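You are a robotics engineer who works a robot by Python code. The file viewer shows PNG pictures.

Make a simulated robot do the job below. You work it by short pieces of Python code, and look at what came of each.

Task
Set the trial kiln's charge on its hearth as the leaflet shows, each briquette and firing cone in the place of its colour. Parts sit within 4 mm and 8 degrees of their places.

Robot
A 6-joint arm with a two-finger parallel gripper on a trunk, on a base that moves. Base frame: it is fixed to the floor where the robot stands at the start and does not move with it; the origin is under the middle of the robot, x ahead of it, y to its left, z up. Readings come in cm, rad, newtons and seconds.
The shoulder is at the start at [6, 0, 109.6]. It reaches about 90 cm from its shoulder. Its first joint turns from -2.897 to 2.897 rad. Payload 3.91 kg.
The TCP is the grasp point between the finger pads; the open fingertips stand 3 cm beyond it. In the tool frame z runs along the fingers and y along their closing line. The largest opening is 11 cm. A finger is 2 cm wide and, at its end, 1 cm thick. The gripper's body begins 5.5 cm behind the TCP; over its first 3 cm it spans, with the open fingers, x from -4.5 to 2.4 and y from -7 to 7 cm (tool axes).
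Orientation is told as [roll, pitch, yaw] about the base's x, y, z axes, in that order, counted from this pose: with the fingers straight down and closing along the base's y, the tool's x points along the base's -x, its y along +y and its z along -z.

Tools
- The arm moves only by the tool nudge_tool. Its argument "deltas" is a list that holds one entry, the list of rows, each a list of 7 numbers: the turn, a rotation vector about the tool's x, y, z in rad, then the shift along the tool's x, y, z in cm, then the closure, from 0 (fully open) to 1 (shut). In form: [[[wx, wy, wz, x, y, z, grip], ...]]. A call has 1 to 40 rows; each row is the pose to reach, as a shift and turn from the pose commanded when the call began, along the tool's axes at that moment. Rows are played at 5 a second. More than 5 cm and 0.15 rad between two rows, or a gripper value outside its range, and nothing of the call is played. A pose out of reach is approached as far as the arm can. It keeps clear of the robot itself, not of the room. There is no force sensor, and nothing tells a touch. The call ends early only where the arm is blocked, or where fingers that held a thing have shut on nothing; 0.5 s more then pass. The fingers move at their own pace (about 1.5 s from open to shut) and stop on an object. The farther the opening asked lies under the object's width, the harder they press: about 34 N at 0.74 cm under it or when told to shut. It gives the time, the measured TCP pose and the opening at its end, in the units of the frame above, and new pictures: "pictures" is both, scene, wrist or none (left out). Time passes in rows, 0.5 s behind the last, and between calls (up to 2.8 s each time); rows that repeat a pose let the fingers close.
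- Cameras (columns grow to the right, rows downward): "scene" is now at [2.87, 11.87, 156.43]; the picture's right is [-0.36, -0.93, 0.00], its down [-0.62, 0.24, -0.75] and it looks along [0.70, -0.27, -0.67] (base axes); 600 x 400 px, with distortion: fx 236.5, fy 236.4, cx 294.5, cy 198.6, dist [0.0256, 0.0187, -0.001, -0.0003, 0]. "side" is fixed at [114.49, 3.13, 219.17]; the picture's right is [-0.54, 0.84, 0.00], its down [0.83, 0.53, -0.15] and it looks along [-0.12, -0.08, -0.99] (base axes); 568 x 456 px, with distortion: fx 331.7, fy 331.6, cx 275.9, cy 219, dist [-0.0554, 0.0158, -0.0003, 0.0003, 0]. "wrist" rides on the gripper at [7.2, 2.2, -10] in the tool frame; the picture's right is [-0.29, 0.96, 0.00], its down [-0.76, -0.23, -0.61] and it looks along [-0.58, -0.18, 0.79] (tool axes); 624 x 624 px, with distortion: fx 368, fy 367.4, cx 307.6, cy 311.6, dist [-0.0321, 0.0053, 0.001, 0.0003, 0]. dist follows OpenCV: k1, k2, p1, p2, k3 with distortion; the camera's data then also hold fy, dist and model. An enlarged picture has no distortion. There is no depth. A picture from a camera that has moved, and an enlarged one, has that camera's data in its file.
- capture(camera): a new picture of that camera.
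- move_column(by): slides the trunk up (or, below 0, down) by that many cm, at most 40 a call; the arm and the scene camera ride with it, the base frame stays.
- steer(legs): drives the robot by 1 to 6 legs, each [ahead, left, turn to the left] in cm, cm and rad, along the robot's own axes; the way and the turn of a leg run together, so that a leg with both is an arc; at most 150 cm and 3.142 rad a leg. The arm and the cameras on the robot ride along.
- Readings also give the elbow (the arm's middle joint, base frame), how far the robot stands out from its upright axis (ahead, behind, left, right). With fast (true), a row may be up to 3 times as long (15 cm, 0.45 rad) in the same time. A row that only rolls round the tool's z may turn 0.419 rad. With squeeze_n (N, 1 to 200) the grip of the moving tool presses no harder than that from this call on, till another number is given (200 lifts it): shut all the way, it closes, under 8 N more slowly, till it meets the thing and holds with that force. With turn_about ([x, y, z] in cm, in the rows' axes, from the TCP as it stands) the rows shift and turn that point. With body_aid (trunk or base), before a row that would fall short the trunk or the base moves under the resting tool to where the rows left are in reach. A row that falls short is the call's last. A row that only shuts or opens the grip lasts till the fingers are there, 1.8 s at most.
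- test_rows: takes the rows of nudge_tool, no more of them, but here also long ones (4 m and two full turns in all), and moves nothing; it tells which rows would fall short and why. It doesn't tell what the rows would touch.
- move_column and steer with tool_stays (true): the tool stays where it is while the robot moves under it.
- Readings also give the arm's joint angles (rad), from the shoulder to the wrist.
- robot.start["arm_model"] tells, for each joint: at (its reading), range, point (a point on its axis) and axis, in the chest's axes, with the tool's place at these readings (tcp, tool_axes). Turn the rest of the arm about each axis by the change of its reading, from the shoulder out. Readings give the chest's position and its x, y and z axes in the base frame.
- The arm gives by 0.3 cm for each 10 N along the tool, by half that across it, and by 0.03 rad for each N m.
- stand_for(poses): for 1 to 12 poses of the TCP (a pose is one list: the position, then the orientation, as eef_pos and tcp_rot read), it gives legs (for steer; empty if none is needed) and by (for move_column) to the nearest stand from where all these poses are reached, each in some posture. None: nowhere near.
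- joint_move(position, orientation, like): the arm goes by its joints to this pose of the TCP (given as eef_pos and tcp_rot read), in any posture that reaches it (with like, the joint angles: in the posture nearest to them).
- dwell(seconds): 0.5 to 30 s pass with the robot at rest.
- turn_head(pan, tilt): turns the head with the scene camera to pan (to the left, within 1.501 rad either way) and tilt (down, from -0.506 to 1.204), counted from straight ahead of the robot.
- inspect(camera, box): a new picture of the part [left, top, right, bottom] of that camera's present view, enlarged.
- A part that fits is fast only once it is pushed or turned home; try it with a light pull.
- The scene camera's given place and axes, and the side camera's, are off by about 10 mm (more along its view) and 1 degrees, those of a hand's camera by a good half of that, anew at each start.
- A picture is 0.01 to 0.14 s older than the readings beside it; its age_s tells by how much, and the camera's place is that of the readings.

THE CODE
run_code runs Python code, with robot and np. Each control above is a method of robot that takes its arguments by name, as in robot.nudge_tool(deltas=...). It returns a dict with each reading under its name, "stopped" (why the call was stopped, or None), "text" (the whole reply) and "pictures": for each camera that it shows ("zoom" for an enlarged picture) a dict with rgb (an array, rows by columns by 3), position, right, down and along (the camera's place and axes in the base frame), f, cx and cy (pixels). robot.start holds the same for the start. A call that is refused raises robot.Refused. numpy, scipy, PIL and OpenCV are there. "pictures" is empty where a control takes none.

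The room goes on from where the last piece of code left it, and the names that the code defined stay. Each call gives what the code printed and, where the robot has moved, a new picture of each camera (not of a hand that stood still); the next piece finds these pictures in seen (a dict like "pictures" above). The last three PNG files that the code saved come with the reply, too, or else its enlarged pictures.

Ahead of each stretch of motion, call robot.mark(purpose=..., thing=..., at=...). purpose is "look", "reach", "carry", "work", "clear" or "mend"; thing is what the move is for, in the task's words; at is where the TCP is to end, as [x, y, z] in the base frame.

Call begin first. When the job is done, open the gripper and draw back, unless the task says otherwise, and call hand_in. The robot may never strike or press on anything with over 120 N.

Request:
begin()

```text
The code runs in /workdir/runs/start0.
time_s: 0.0
eef_pos: [30.05, -12.53, 112.89]
tcp_rot: [0.001, 0.002, 0.0]
opening: 11.0
joint angles: [0.478, -0.035, 0.0, 1.895, 0.0, 1.279, -0.478]
elbow: [2.4, 1.94, 145.91]
trunk travel left (down, up): [-53.6, 5.4]
robot x, y, heading: [0.16, -0.05, -0.001]
stands out: [35.2, 29.6, 29.6, 29.6]
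chest position: [-0.06, -0.01, 109.6]
chest axes: [[1.0, 0.0, 0.0], [0.0, 1.0, -0.0003], [0.0, 0.0003, 1.0]]
head pan, tilt: [-0.372, 0.728]
at 0 s; pictures: scene, wrist, side
```

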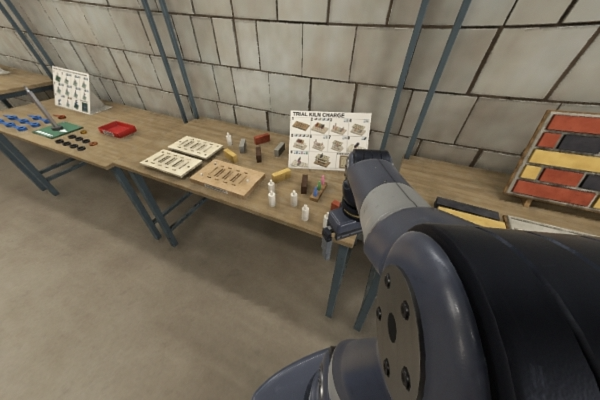

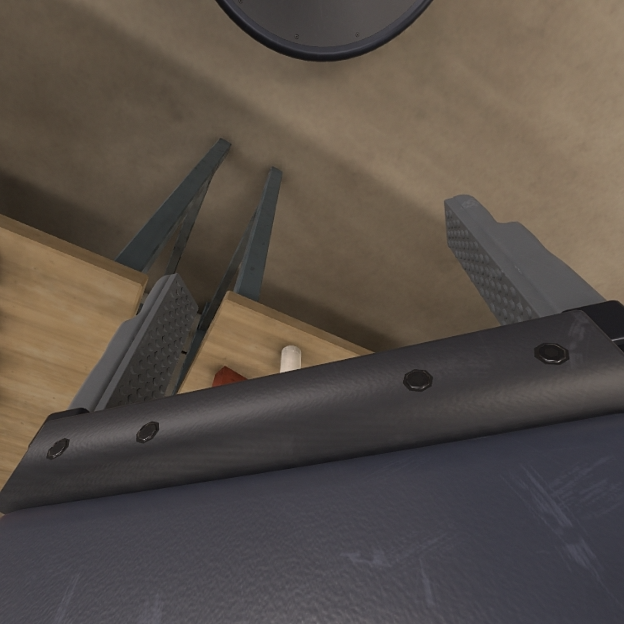

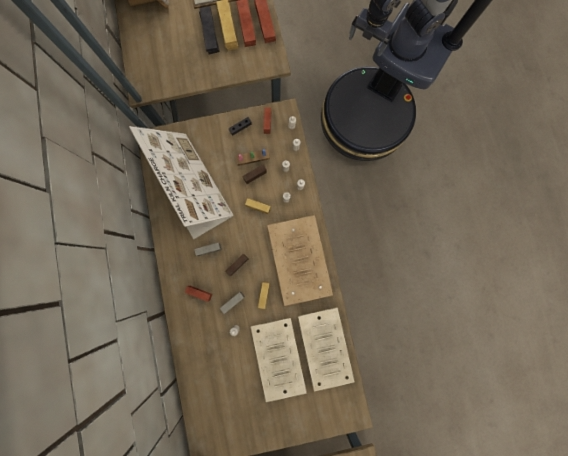

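```python
from PIL import Image
import cv2
print(robot.start.keys())
print(robot.start['arm_model'])
def sv(p,name):
    Image.fromarray(p['rgb']).save(name)
r=robot.inspect(camera='scene',box=[280,103,380,177]); 
z=r['pictures']['zoom']; print({k:v for k,v in z.items() if k!='rgb'}, z['rgb'].shape); sv(z,'a.png')
r=robot.inspect(camera='side',box=[120,110,240,250]); sv(r['pictures']['zoom'],'b.png')
r=robot.inspect(camera='side',box=[170,90,370,410]); sv(r['pictures']['zoom'],'c.png')
```

```text
dict_keys(['stopped', 'text', 'time_s', 'eef_pos', 'tcp_rot', 'opening', 'joint angles', 'elbow', 'trunk travel left (down, up)', 'robot x, y, heading', 'stands out', 'chest position', 'chest axes', 'head pan, tilt', 'pictures', 'arm_model'])
{'at': [0.47839, -0.03438, 0.0, 1.89595, 0.0, 1.27985, -0.47839], 'range': [[-2.86234, 2.86234], [-1.46608, 2.05949], [0.0, 0.0], [0.03491, 2.6529], [-2.86234, 2.86234], [-2.00713, 2.00713], [-3.00197, 3.00197]], 'point': [[6.0, -0.03, -16.55], [6.0, -0.03, 0.02], [5.67, 0.14, 10.93], [2.23, 1.91, 36.29], [10.61, -2.43, 30.33], [30.04, -12.5, 23.78], [30.04, -12.5, 16.78]], 'axis': [[0.0, 0.0003, -1.0], [0.4603, 0.8878, 0.0003], [0.0, 0.0, 0.0], [0.4603, 0.8878, 0.0003], [0.8505, -0.4409, -0.2869], [0.4603, 0.8878, 0.0002], [0.0, 0.0002, -1.0]], 'slides': [False, False, False, False, False, False, False], 'tcp': [30.04, -12.5, 3.28], 'tool_axes': [[-1.0, 0.0, 0.0], [0.0, 1.0, 0.0002], [0.0, 0.0002, -1.0]]}
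{'position': array([  2.87,  11.87, 156.43]), 'right': array([-3.632e-01, -9.317e-01,  3.000e-04]), 'down': array([-0.6196,  0.2414, -0.7468]), 'along': array([ 0.6958, -0.2715, -0.665 ]), 'f': 1272.0, 'cx': 109.8, 'cy': 511.3, 'age_s': 0.038} (396, 600, 3)
at 0 s; pictures: a.png, b.png, c.png
```

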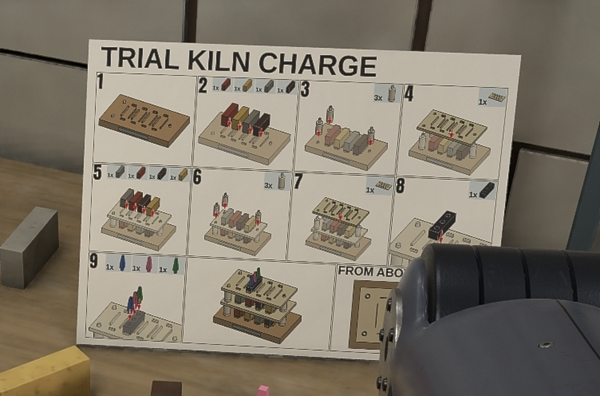

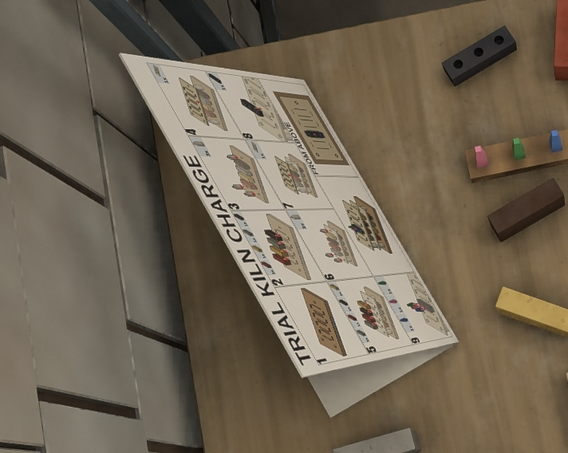

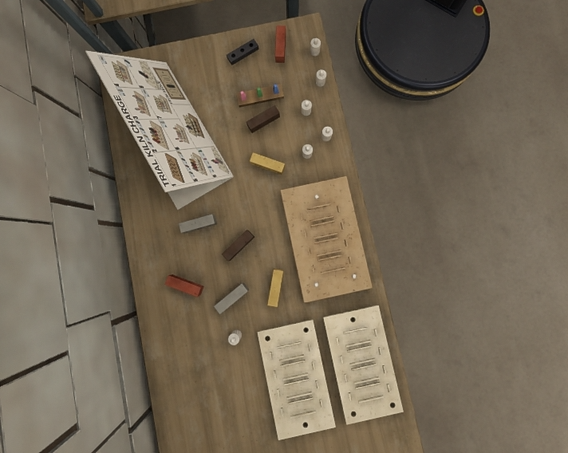

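```python
def zoom(cam,box,name=None,up=1):
    r=robot.inspect(camera=cam,box=[int(round(b)) for b in box]); z=r['pictures']['zoom']
    if name:
        im=Image.fromarray(z['rgb'])
        if up!=1: im=im.resize((int(im.width*up),int(im.height*up)),Image.LANCZOS)
        im.save(name)
    return z
z1=zoom('side',[250,210,350,310],'a.png',2)
z2=zoom('side',[245,303,360,405],'b.png',2)
z3=zoom('side',[215,100,325,215],'c.png',2)
for k,v in robot.start['pictures'].items(): print(k,{a:b for a,b in v.items() if a!='rgb'})
```

```text
scene {'position': array([  2.87,  11.87, 156.43]), 'right': array([-3.632e-01, -9.317e-01,  3.000e-04]), 'down': array([-0.6196,  0.2414, -0.7468]), 'along': array([ 0.6958, -0.2715, -0.665 ]), 'f': 236.5, 'cx': 294.5, 'cy': 198.6, 'fy': 236.4, 'dist': array([ 0.0256,  0.0187, -0.001 , -0.0003,  0.    ]), 'model': 'radial', 'age_s': 0.038}
wrist {'position': array([ 22.93, -10.32, 122.85]), 'right': array([ 2.902e-01,  9.570e-01, -3.000e-04]), 'down': array([ 0.7601, -0.2302,  0.6076]), 'along': array([ 0.5814, -0.1766, -0.7942]), 'f': 368.0, 'cx': 307.6, 'cy': 311.6, 'fy': 367.4, 'dist': array([-0.0321,  0.0053,  0.001 ,  0.0003,  0.    ]), 'model': 'radial', 'age_s': 0.043}
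side {'position': array([114.49,   3.13, 219.17]), 'right': array([-0.5398,  0.8418,  0.    ]), 'down': array([ 0.8326,  0.5339, -0.147 ]), 'along': array([-0.1237, -0.0793, -0.9891]), 'f': 331.7, 'cx': 275.9, 'cy': 219.0, 'fy': 331.6, 'dist': array([-0.0554,  0.0158, -0.0003,  0.0003,  0.    ]), 'model': 'radial', 'age_s': 0.043}
at 0 s; pictures: a.png, b.png, c.png
```

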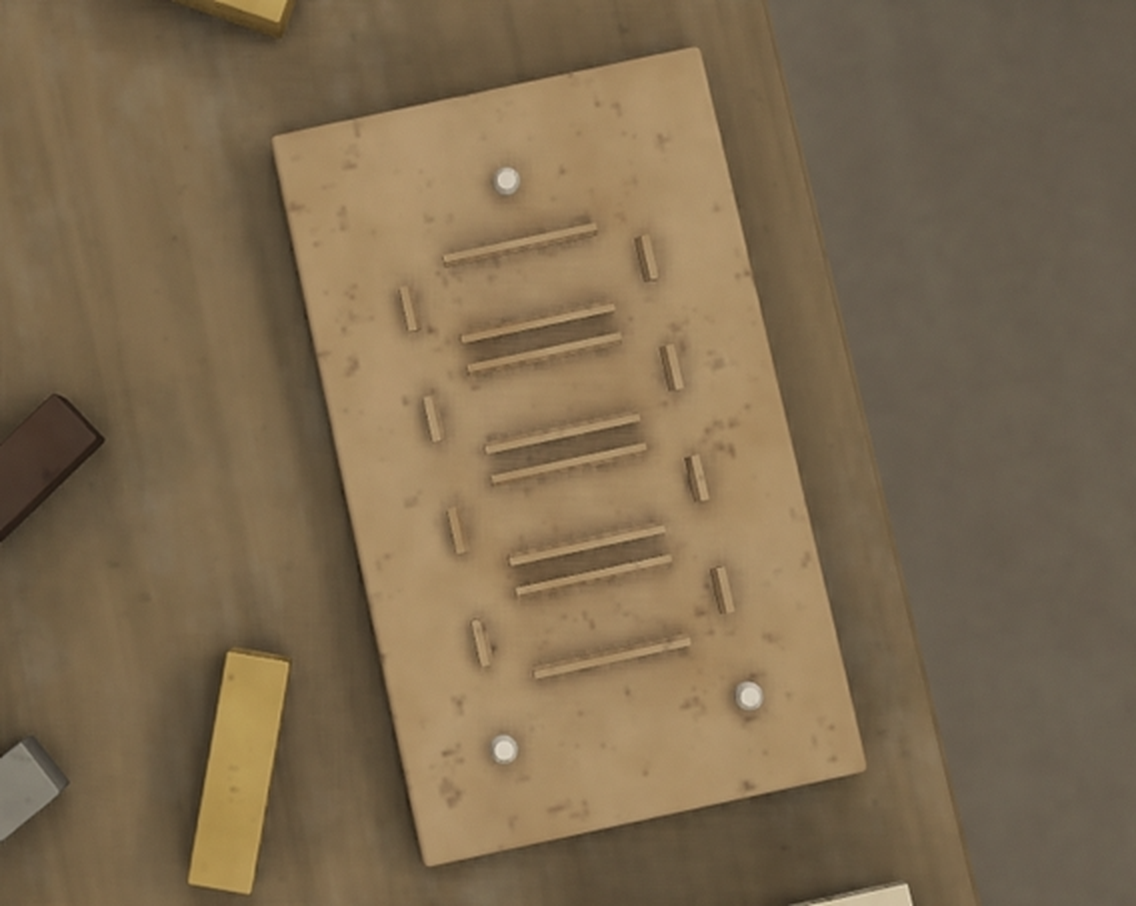

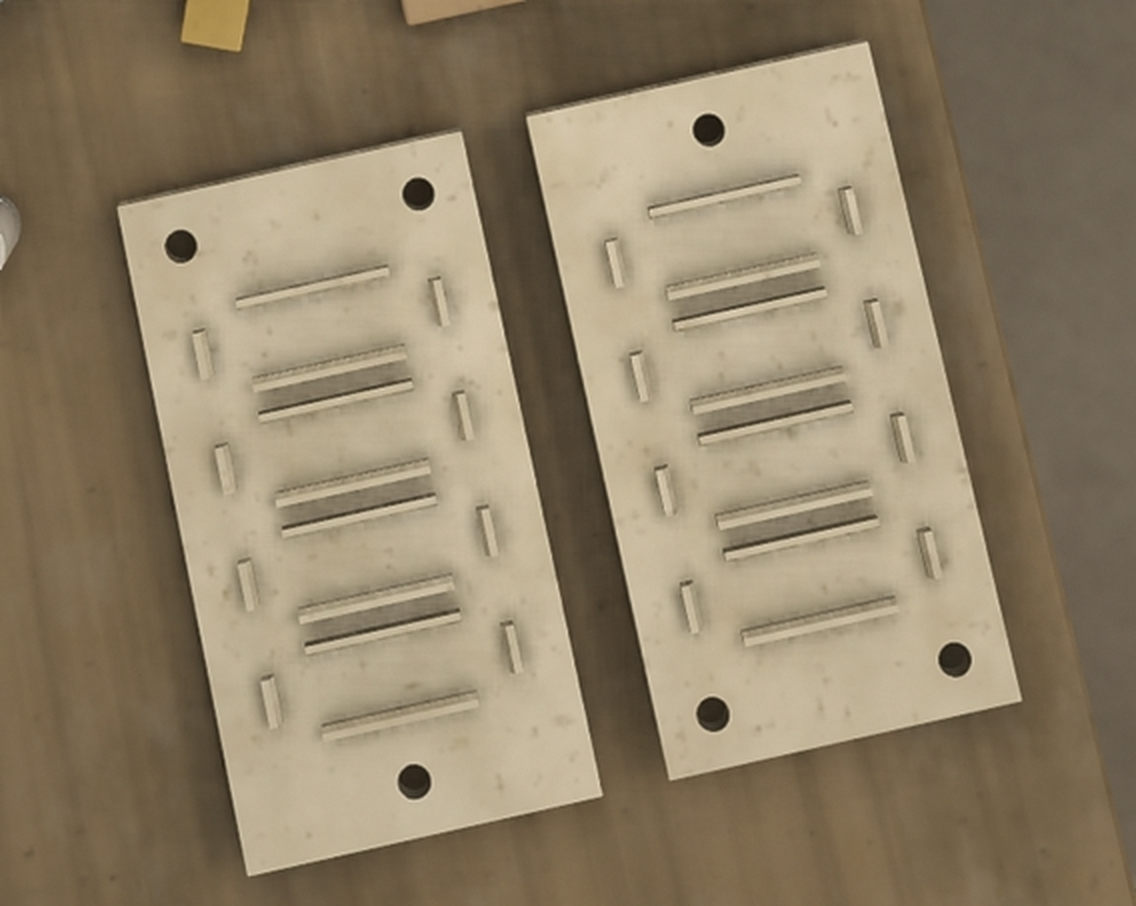

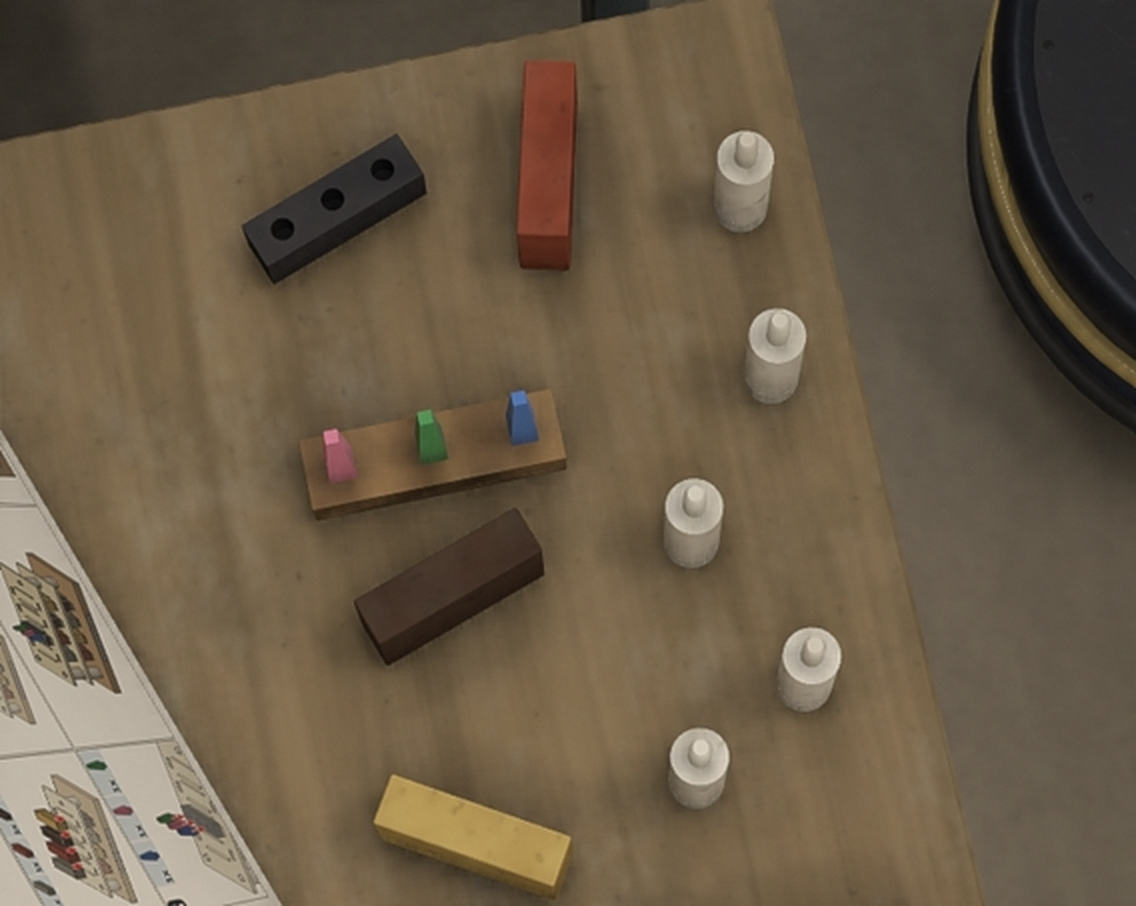

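```python
z4=zoom('side',[175,235,285,345],'a.png',2)
z5=zoom('scene',[135,125,275,205],'b.png',2)
z6=zoom('scene',[255,160,355,230],'c.png',2)
```

```text
at 0 s; pictures: a.png, b.png, c.png
```

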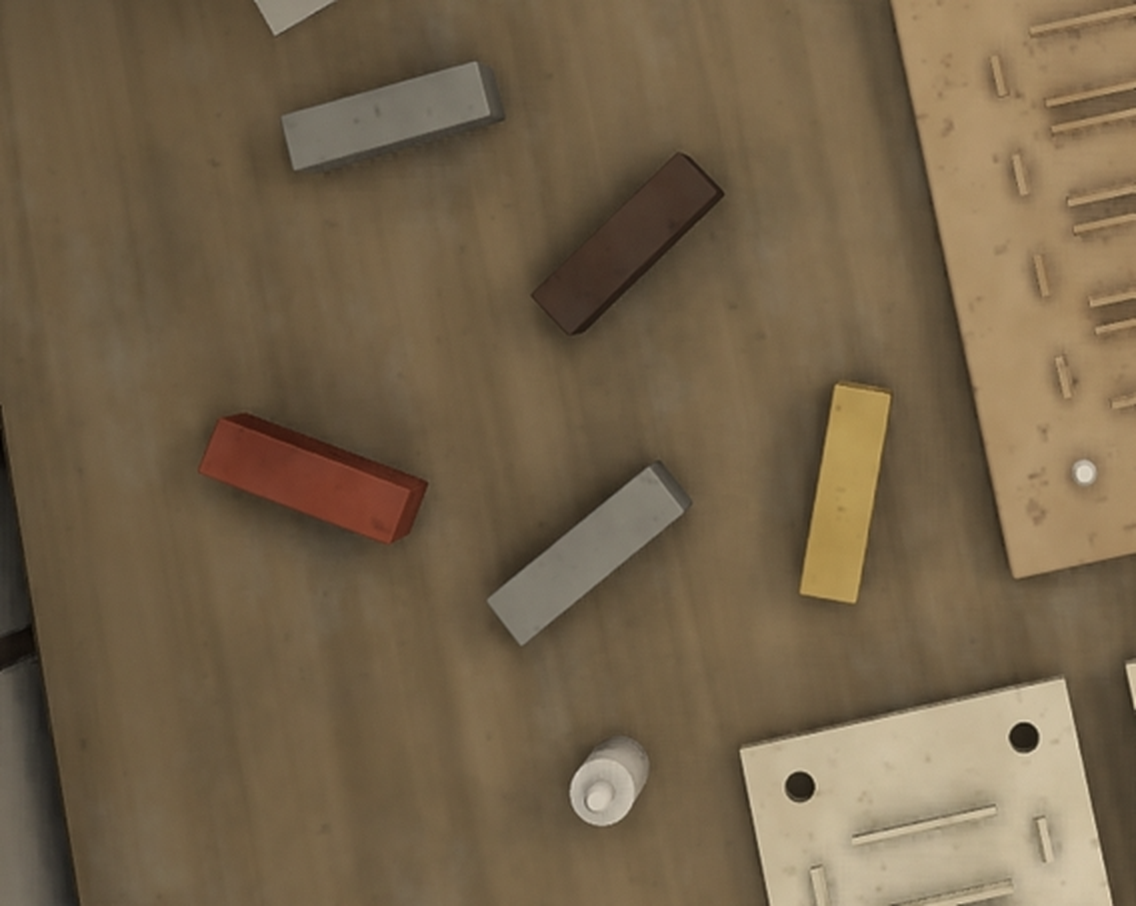

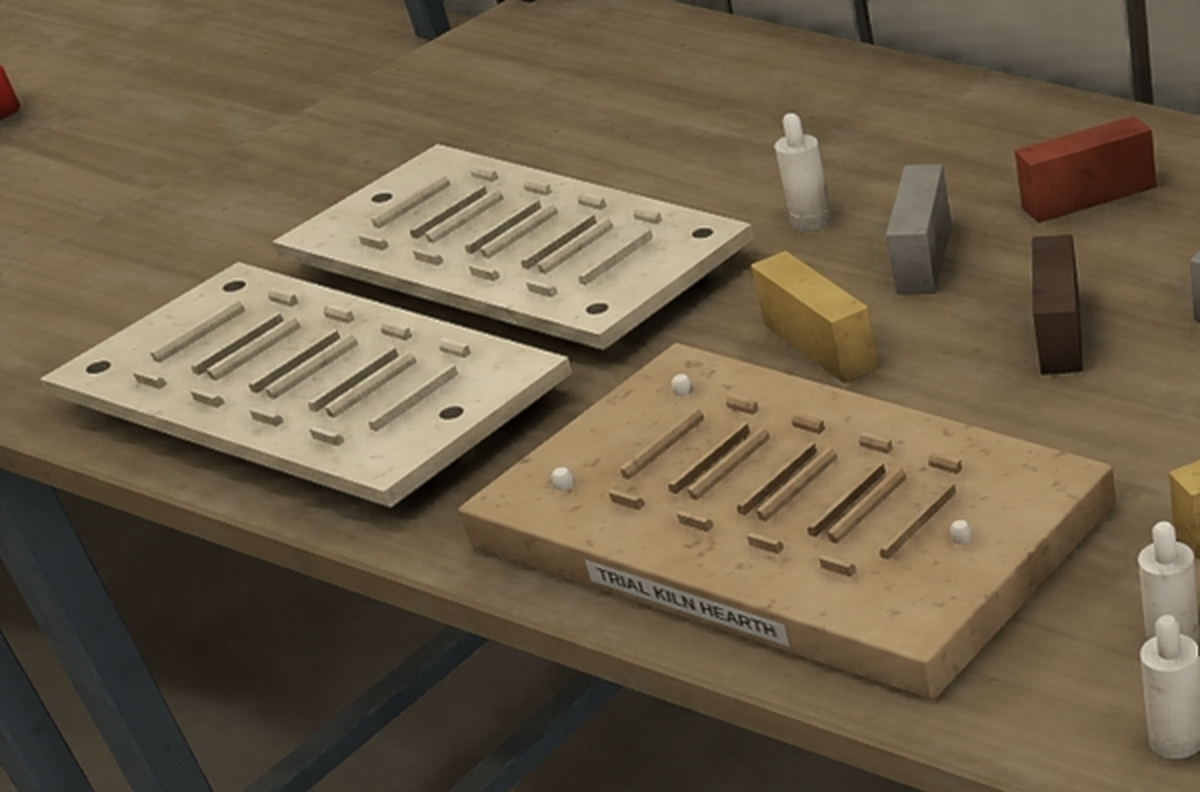

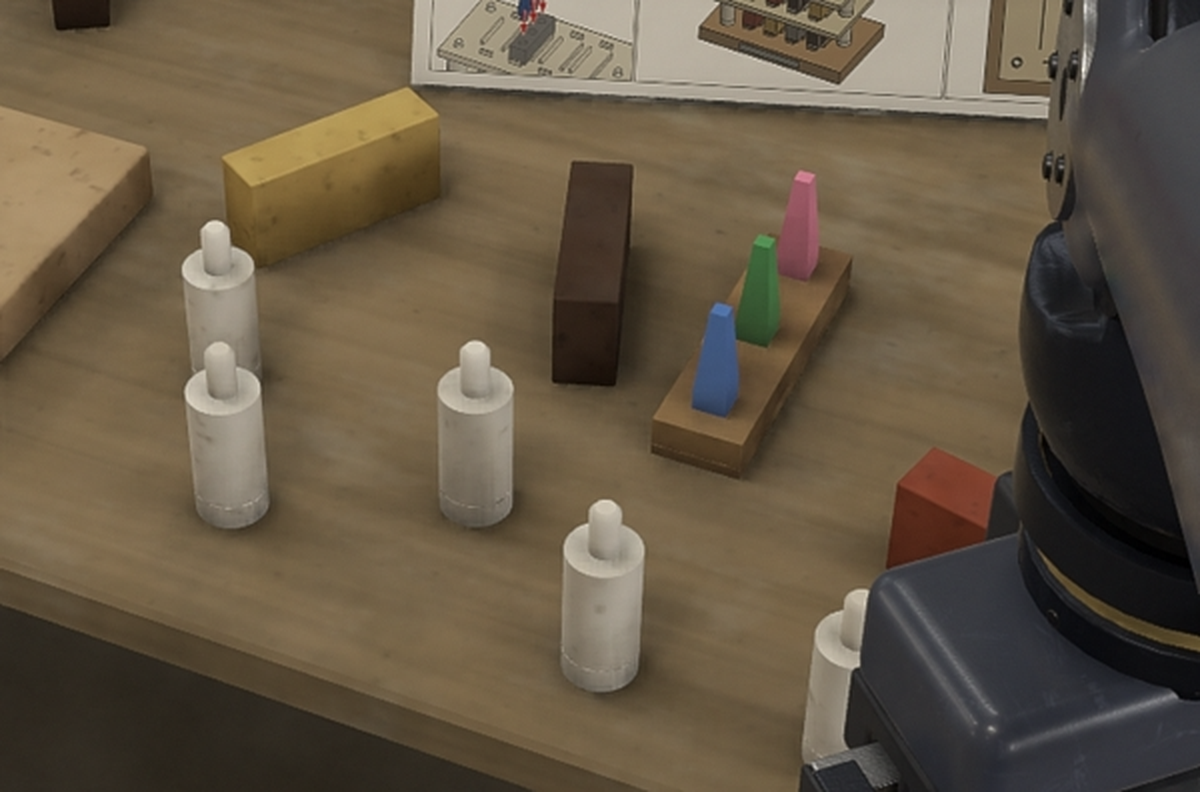

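```python
from scipy.spatial.transform import Rotation as Rot
from scipy.optimize import least_squares
np.set_printoptions(precision=3,suppress=True,linewidth=150)
def camR(p):
    M=np.array([p['right'],p['down'],p['along']],float).T
    U,S,Vt=np.linalg.svd(M); return U@Vt
def nrm(p,uv,up=1):
    uv=(np.array(uv,float)+0.5)/up-0.5
    if 'dist' in p and p['dist'] is not None:
        K=np.array([[p['f'],0,p['cx']],[0,p.get('fy',p['f']),p['cy']],[0,0,1]])
        return cv2.undistortPoints(uv.reshape(1,1,2),K,np.array(p['dist'],float)).ravel()
    return np.array([(uv[0]-p['cx'])/p['f'],(uv[1]-p['cy'])/p.get('fy',p['f'])])
def ray(p,uv,up=1):
    n=nrm(p,uv,up); d=camR(p)@np.array([n[0],n[1],1]); return np.array(p['position'],float),d/np.linalg.norm(d)
def tri(rays):
    A=np.zeros((3,3));b=np.zeros(3)
    for o,d in rays:
        M=np.eye(3)-np.outer(d,d);A+=M;b+=M@o
    X=np.linalg.solve(A,b)
    return X,[np.linalg.norm(np.cross(X-o,d)) for o,d in rays]
def onz(p,uv,z,up=1):
    o,d=ray(p,uv,up); return o+d*(z-o[2])/d[2]
C={'H_br':((z1,(273,137)),(z5,(1111,466))),'H_fr':((z1,(698,47)),(z5,(928,662))),'H_fl':((z1,(865,768)),(z5,(459,509))),'H_bl':((z1,(427,866)),(z5,(676,343))),
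'pinR':((z1,(506,180)),(z5,(960,524))),'pinFL':((z1,(748,696)),(z5,(561,471))),'pinBL':((z1,(504,750)),(z5,(681,378))),
'S1_R':((z2,(708,130)),(z5,(451,412))),'S1_FL':((z2,(954,660)),(z5,(98,367))),'S1_BL':((z2,(712,714)),(z5,(233,286))),
'S2_FR':((z2,(418,194)),(z5,(597,308))),'S2_BR':((z2,(180,246)),(z5,(702,233))),'S2_L':((z2,(414,781)),(z5,(381,198))),
'pink':((z3,(331,436)),(z6,(805,176))),'green':((z3,(424,417)),(z6,(765,241))),'blue':((z3,(518,398)),(z6,(722,310))),
'p2':((z3,(779,320)),(z6,(605,506))),'p3':((z3,(695,492)),(z6,(475,347))),'p4':((z3,(815,645)),(z6,(218,348))),'p5':((z3,(701,747)),(z6,(214,227))),'p6':((z4,(597,798)),(z5,(791,117))),
'yel2a':((z4,(801,594)),(z5,(786,252))),'red2':((z4,(199,471)),(z5,(1137,117)))}
P={}
for k,(a,b) in C.items():
    X,e=tri([ray(a[0],a[1],2),ray(b[0],b[1],2)]);P[k]=X;print(k,X,np.round(e,2))
print('table edge',onz(z1,(765,0),76,2),onz(z1,(975,905),76,2))
```

```text
H_br [101.655  -9.69   84.956] [0.5 0.5]
H_fr [87.811  4.293 85.194] [0.56 0.56]
H_fl [111.185  26.943  85.135] [0.91 0.91]
H_bl [125.05   13.011  84.928] [0.93 0.93]
pinR [97.772  0.196 86.12 ] [0.58 0.58]
pinFL [111.317  20.931  86.148] [0.84 0.84]
pinBL [119.001  13.175  85.996] [0.87 0.87]
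S1_R [121.674  26.887  85.211] [0.96 0.96]
S1_FL [135.18   47.627  85.291] [1.21 1.21]
S1_BL [142.858  39.878  85.178] [1.17 1.17]
S2_FR [131.14   17.327  85.041] [0.96 0.96]
S2_BR [138.871   9.514  84.906] [0.94 0.94]
S2_L [152.311  30.345  85.012] [1.17 1.17]
pink [ 83.869 -34.297  89.073] [0.17 0.17]
green [ 80.389 -30.749  89.086] [0.15 0.15]
blue [ 76.88  -27.153  89.135] [0.14 0.14]
p2 [ 66.498 -17.606  90.754] [0.09 0.09]
p3 [ 76.628 -16.428  90.638] [0.19 0.19]
p4 [80.153 -7.068 90.649] [0.33 0.33]
p5 [87.746 -9.175 90.498] [0.37 0.37]
p6 [143.368   1.669  90.057] [0.93 0.93]
yel2a [131.067   4.678  86.554] [0.91 0.91]
red2 [141.929 -22.943  86.229] [0.86 0.86]
table edge [82.302  6.501 76.   ] [113.518  37.1    76.   ]
at 0 s; pictures: none, as the robot has not moved
```

```python
z7=zoom('side',[310,0,500,170],'a.png',2)
z8=zoom('scene',[100,150,400,350],'b.png',2)
z9=zoom('scene',[284,108,334,143],'c.png',2)
```

```text
at 0 s; pictures: a.png, b.png, c.png
```

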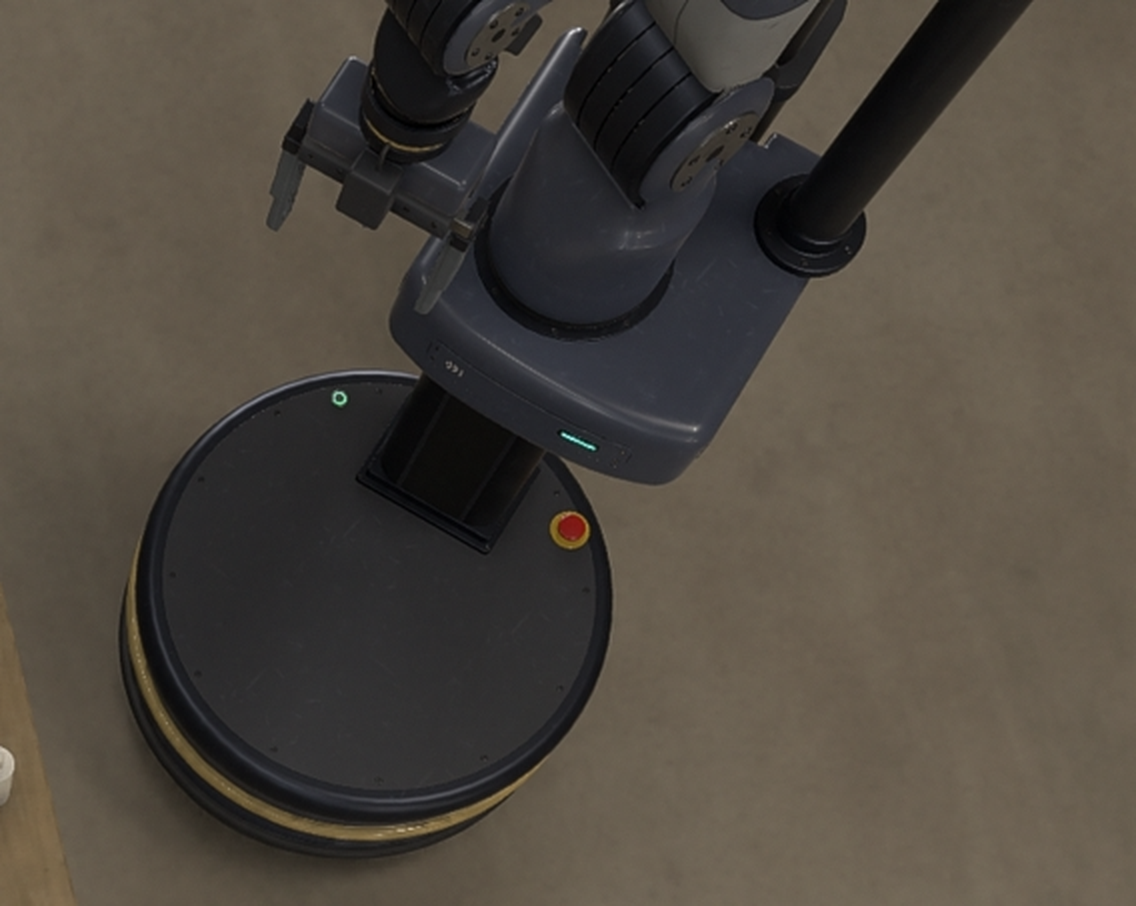

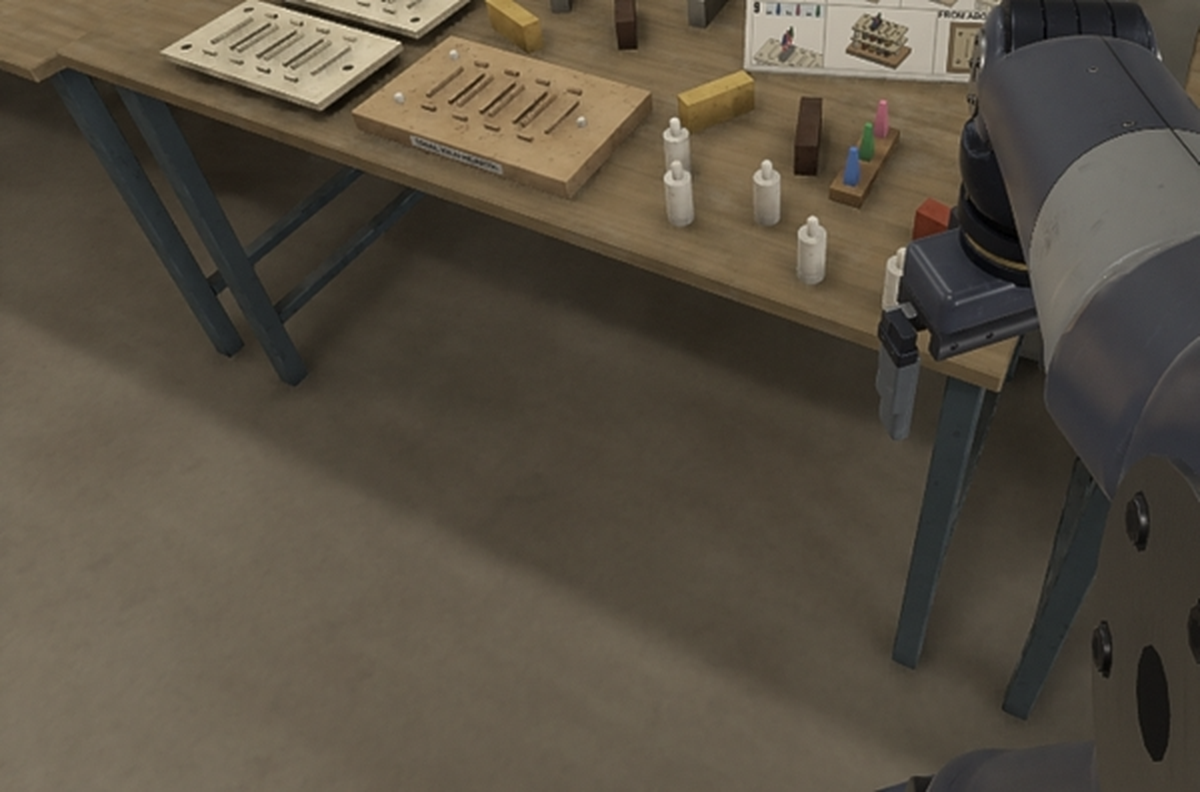

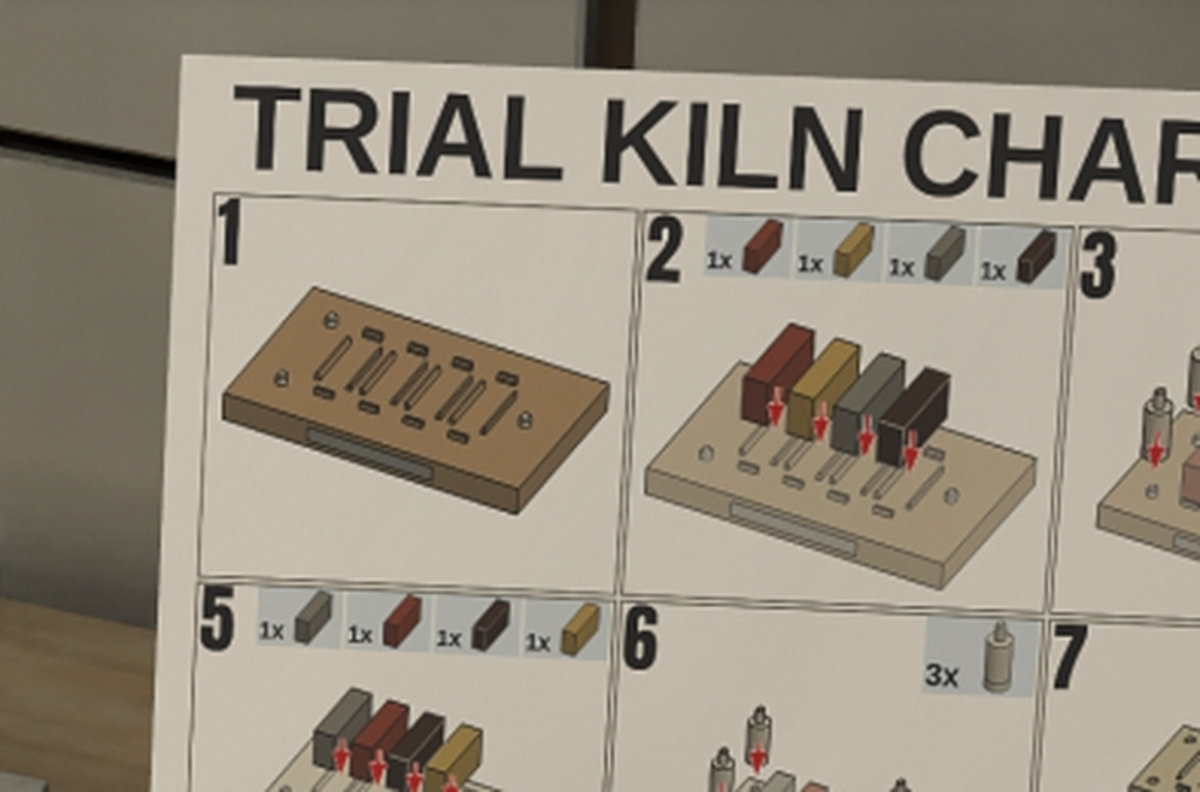

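```python
import pickle
S0=[zoom('scene',b) for b in ([135,125,235,190],[180,145,280,205],[210,120,310,185],[250,160,350,228])]
T0=[zoom('side',b) for b in ([255,212,345,308],[248,312,315,405],[295,303,360,395],[222,102,310,170],[235,145,320,218],[180,235,275,315],[205,275,285,345])]
ang=np.arctan2(*(P['H_fl']-P['H_fr'])[[1,0]]); print(np.degrees(ang))
O=(P['H_fl']+P['H_fr']+P['H_bl']+P['H_br'])/4
U=np.array([np.cos(ang),np.sin(ang),0]); V=np.array([np.sin(ang),-np.cos(ang),0])
def uv(X): X=np.array(X,float); return np.array([(X[:2]-O[:2])@U[:2],(X[:2]-O[:2])@V[:2]])
for n,px,z in [('chest fr',(400,290),92),('chest fl',(695,435),92),('chest low',(660,484),85),('chest low2',(400,348),85),('base front',(260,790),20)]: print(n,onz(z7,px,z,2))
print('edge',uv(onz(z1,(765,0),82.5,2)),uv(onz(z1,(975,905),82.5,2)),uv(onz(z3,(770,0),82.5,2)))
for n,zz,px,z in [('holder',z3,(332,199),85),('red1',z3,(547,150),87),('brown1',z3,(445,580),87),('yel1',z3,(474,830),87),('gray1',z4,(385,115),87),('brown2',z4,(625,243),87),('red2',z4,(305,480),87),('gray2',z4,(585,555),87),('yel2',z4,(845,495),87),('p1',z3,(745,155),88.5)]:
    X=onz(zz,px,z,2); P[n]=X
for n in P: print(n,uv(P[n]),np.linalg.norm(uv(P[n])-[-5,-26]).round(1))
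print('legs',uv(onz(z8,(293,382),0,2)),uv(onz(z8,(905,665),0,2)))
s=robot.start['pictures']['side']
print('leaflet',[uv(onz(s,px,82.5)) for px in [(233,215),(187,134),(194,238)]], uv([0,0]))
```

```text
44.09824313878281
chest fr [ 14.952 -10.653  92.   ]
chest fl [13.172 16.09  92.   ]
chest low [13.197 16.458 85.   ]
chest low2 [14.239 -8.647 85.   ]
base front [26.472  0.949 20.   ]
edge [-17.868 -14.124] [ 23.857 -14.365] [-68.6   -13.595]
H_br [-16.181   9.844] 37.5
H_fr [-16.392  -9.832] 19.8
H_fl [16.155 -9.832] 26.6
H_bl [16.418  9.821] 41.7
pinR [-12.09    0.042] 27.0
pinFL [12.067 -5.424] 26.7
pinBL [12.187  5.494] 35.9
S1_R [23.649 -2.493] 37.1
S1_FL [47.781 -7.989] 55.8
S1_BL [47.903  2.919] 60.3
S2_FR [23.795 10.96 ] 46.9
S2_BR [23.91  21.951] 56.0
S2_L [48.058 16.344] 67.9
pink [-46.077  15.138] 58.1
green [-46.108  10.168] 54.8
blue [-46.125   5.144] 51.6
p2 [-46.938  -8.937] 45.3
p3 [-38.843  -2.734] 41.1
p4 [-29.798  -7.002] 31.2
p5 [-25.811  -0.205] 33.1
p6 [21.68  30.714] 62.7
yel2a [14.94  19.992] 50.1
red2 [ 5.625 41.711] 68.5
holder [-60.678  12.714] 67.8
red1 [-60.191   0.769] 61.3
brown1 [-37.73   10.697] 49.2
yel1 [-24.275  11.748] 42.4
gray1 [-10.87   35.001] 61.3
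brown2 [-2.426 24.596] 50.7
gray2 [11.746 29.15 ] 57.6
yel2 [11.458 16.411] 45.5
p1 [-57.113  -9.441] 54.7
legs [65.133 -7.249] [-65.753  -8.356]
leaflet [array([-23.153,  22.775]), array([-62.4  ,  36.146]), array([-16.865,  40.404])] [-82.441 -67.856]
at 0 s; pictures: 022_zoom.png, 023_zoom.png, 024_zoom.png
```

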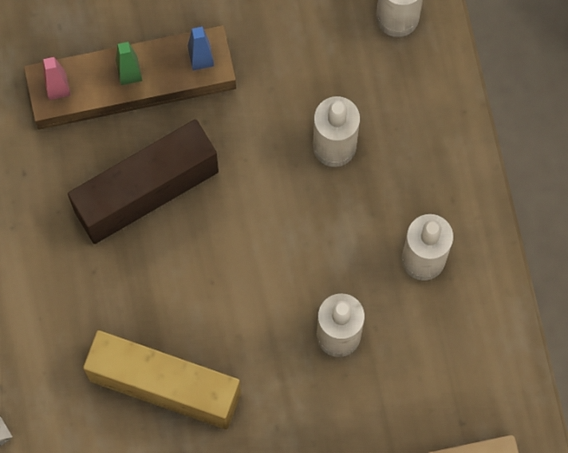

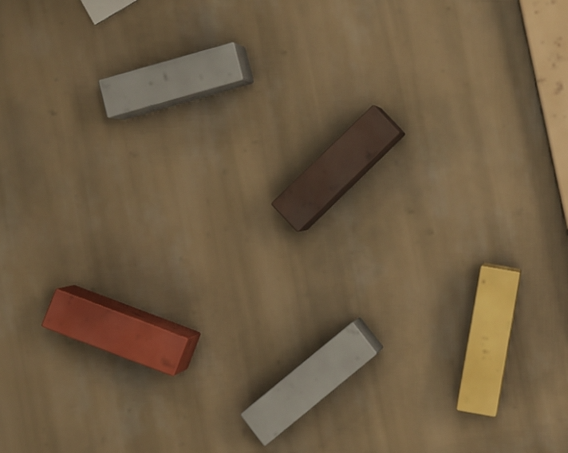

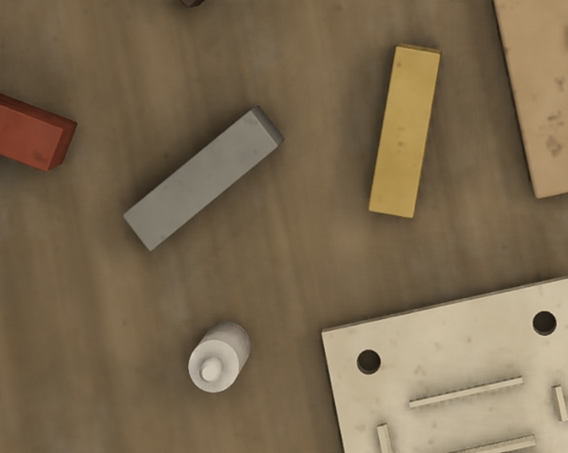

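```python
za=zoom('scene',[138,145,205,182],'a.png',2.5)
zb=zoom('scene',[165,132,228,165],'b.png',2.5)
zc=zoom('side',[302,325,350,370],'c.png',2.2)
```

```text
at 0 s; pictures: a.png, b.png, c.png
```

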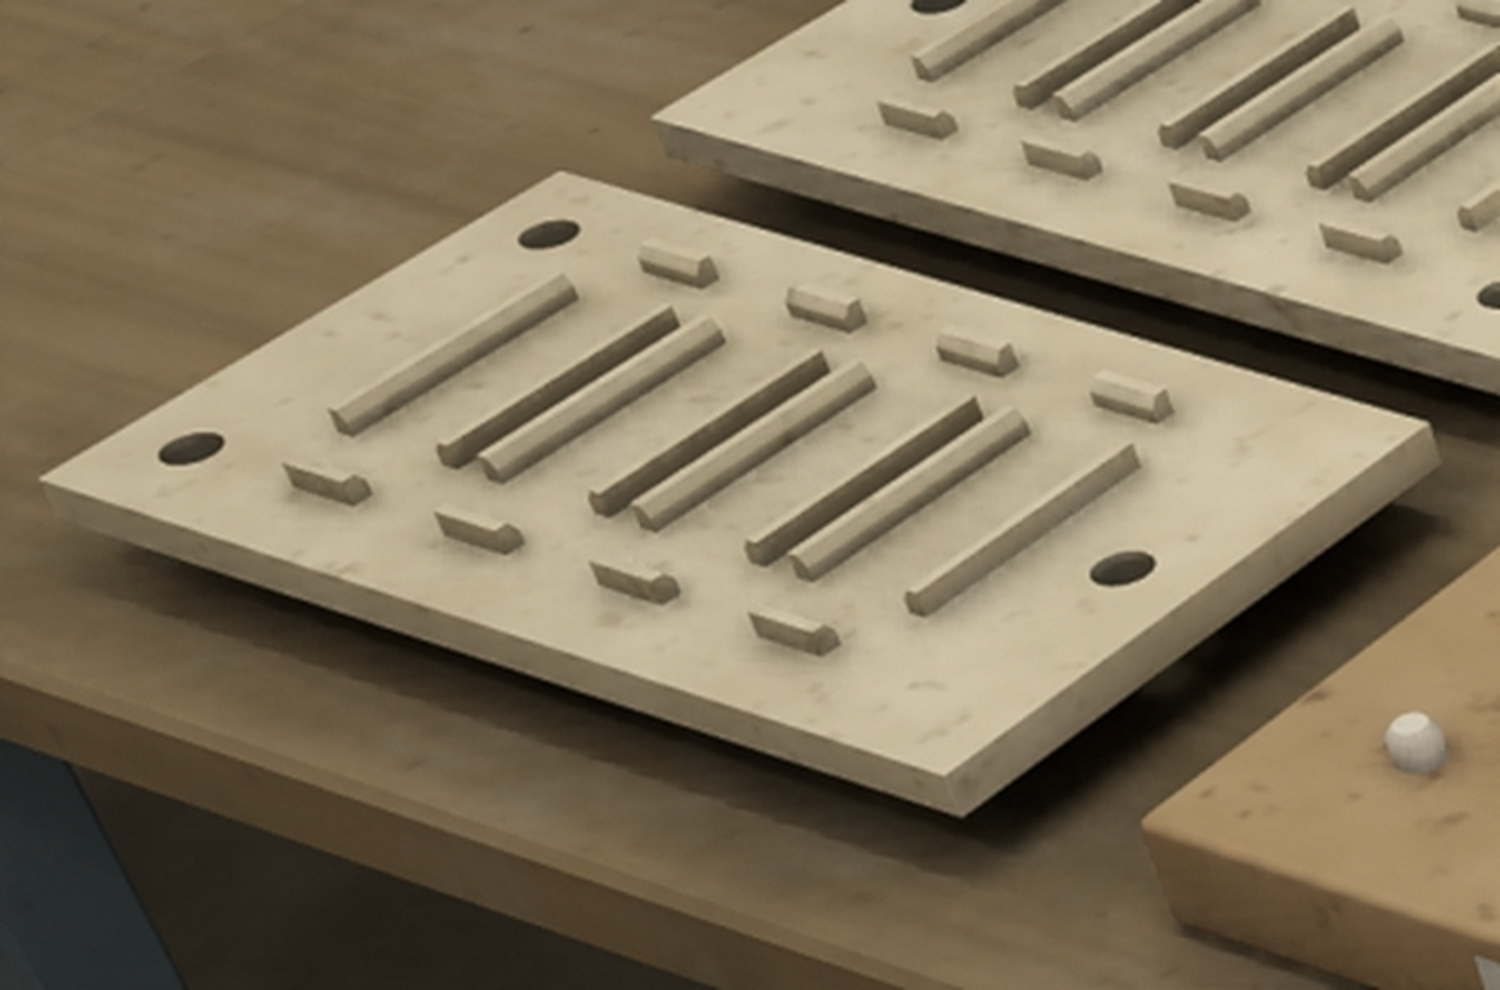

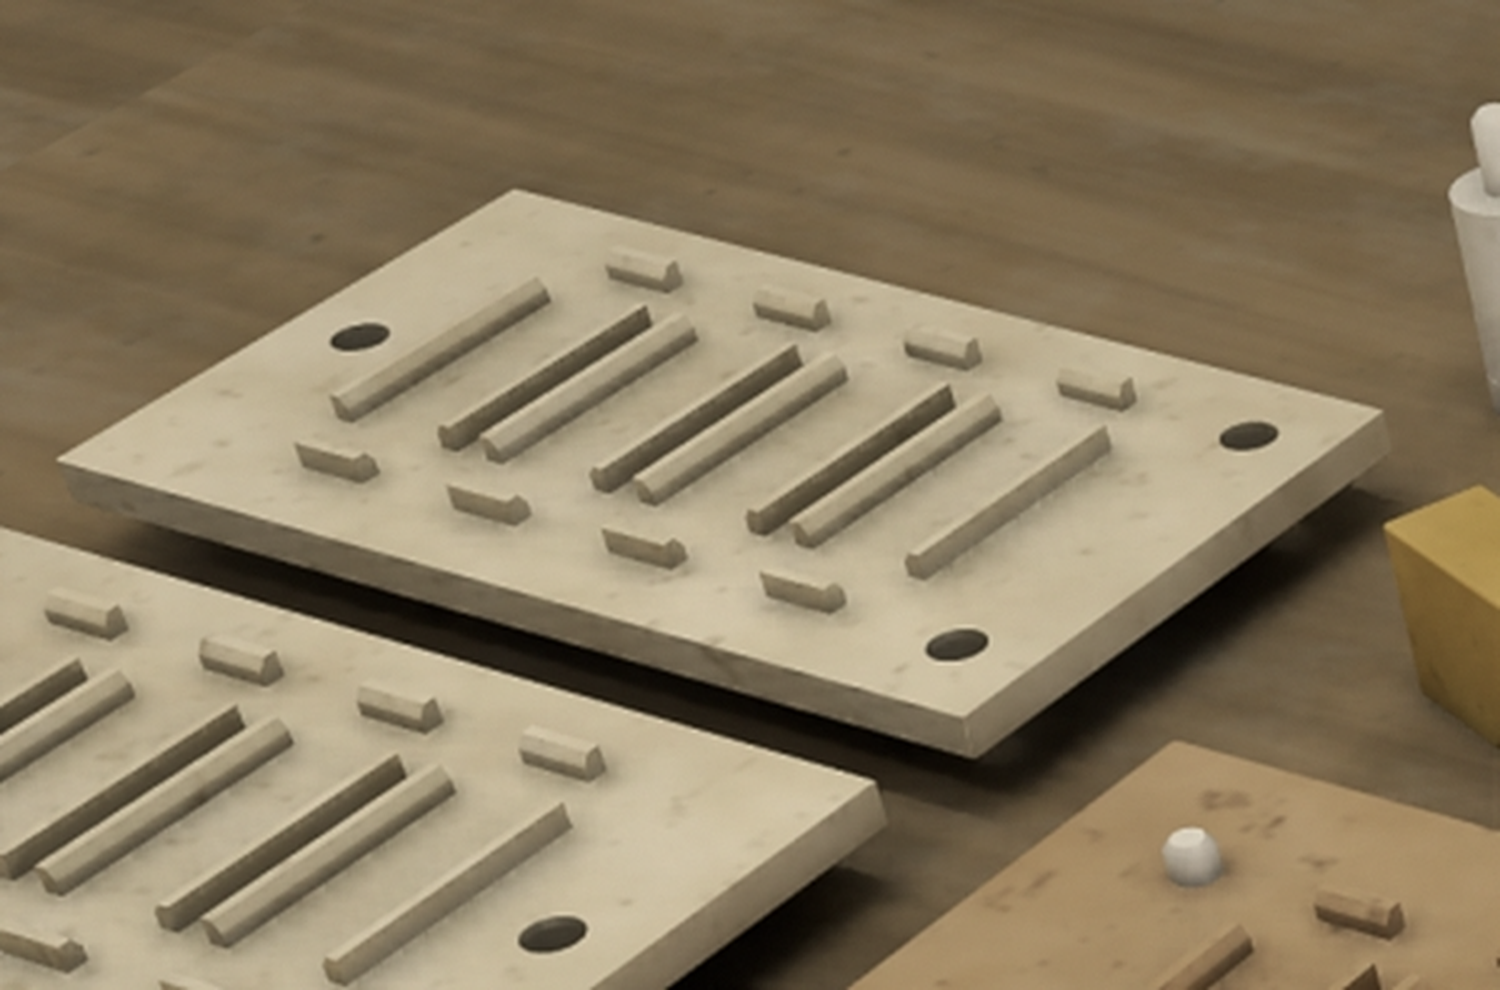

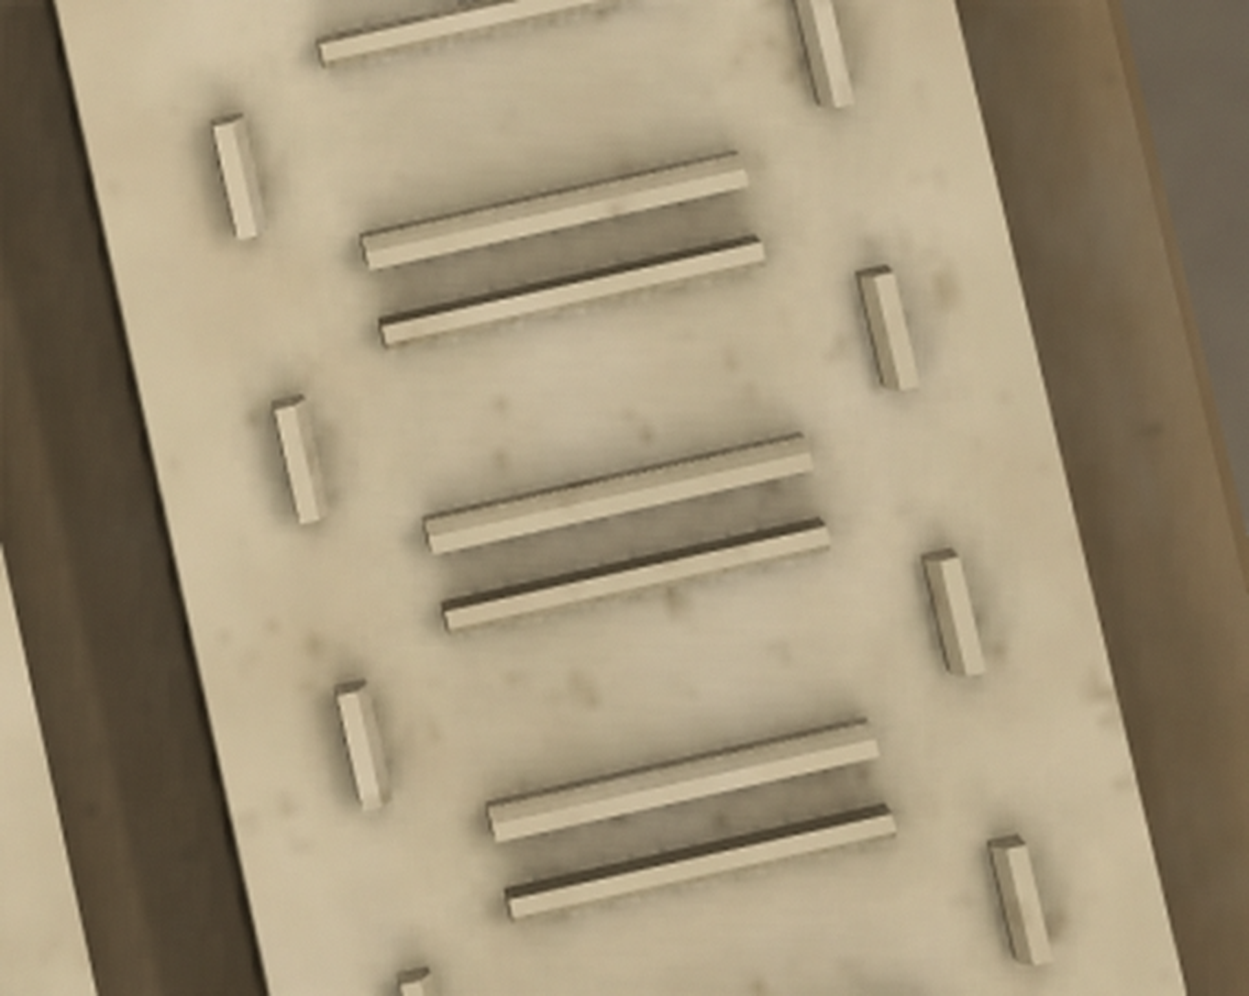

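```python
w1=zoom('wrist',[425,180,565,330],'a.png',1.6)
w2=zoom('wrist',[70,260,220,420],'b.png',1.6)
w3=zoom('scene',[312,218,352,268],'c.png',2)
```

```text
at 0 s; pictures: a.png, b.png, c.png
```

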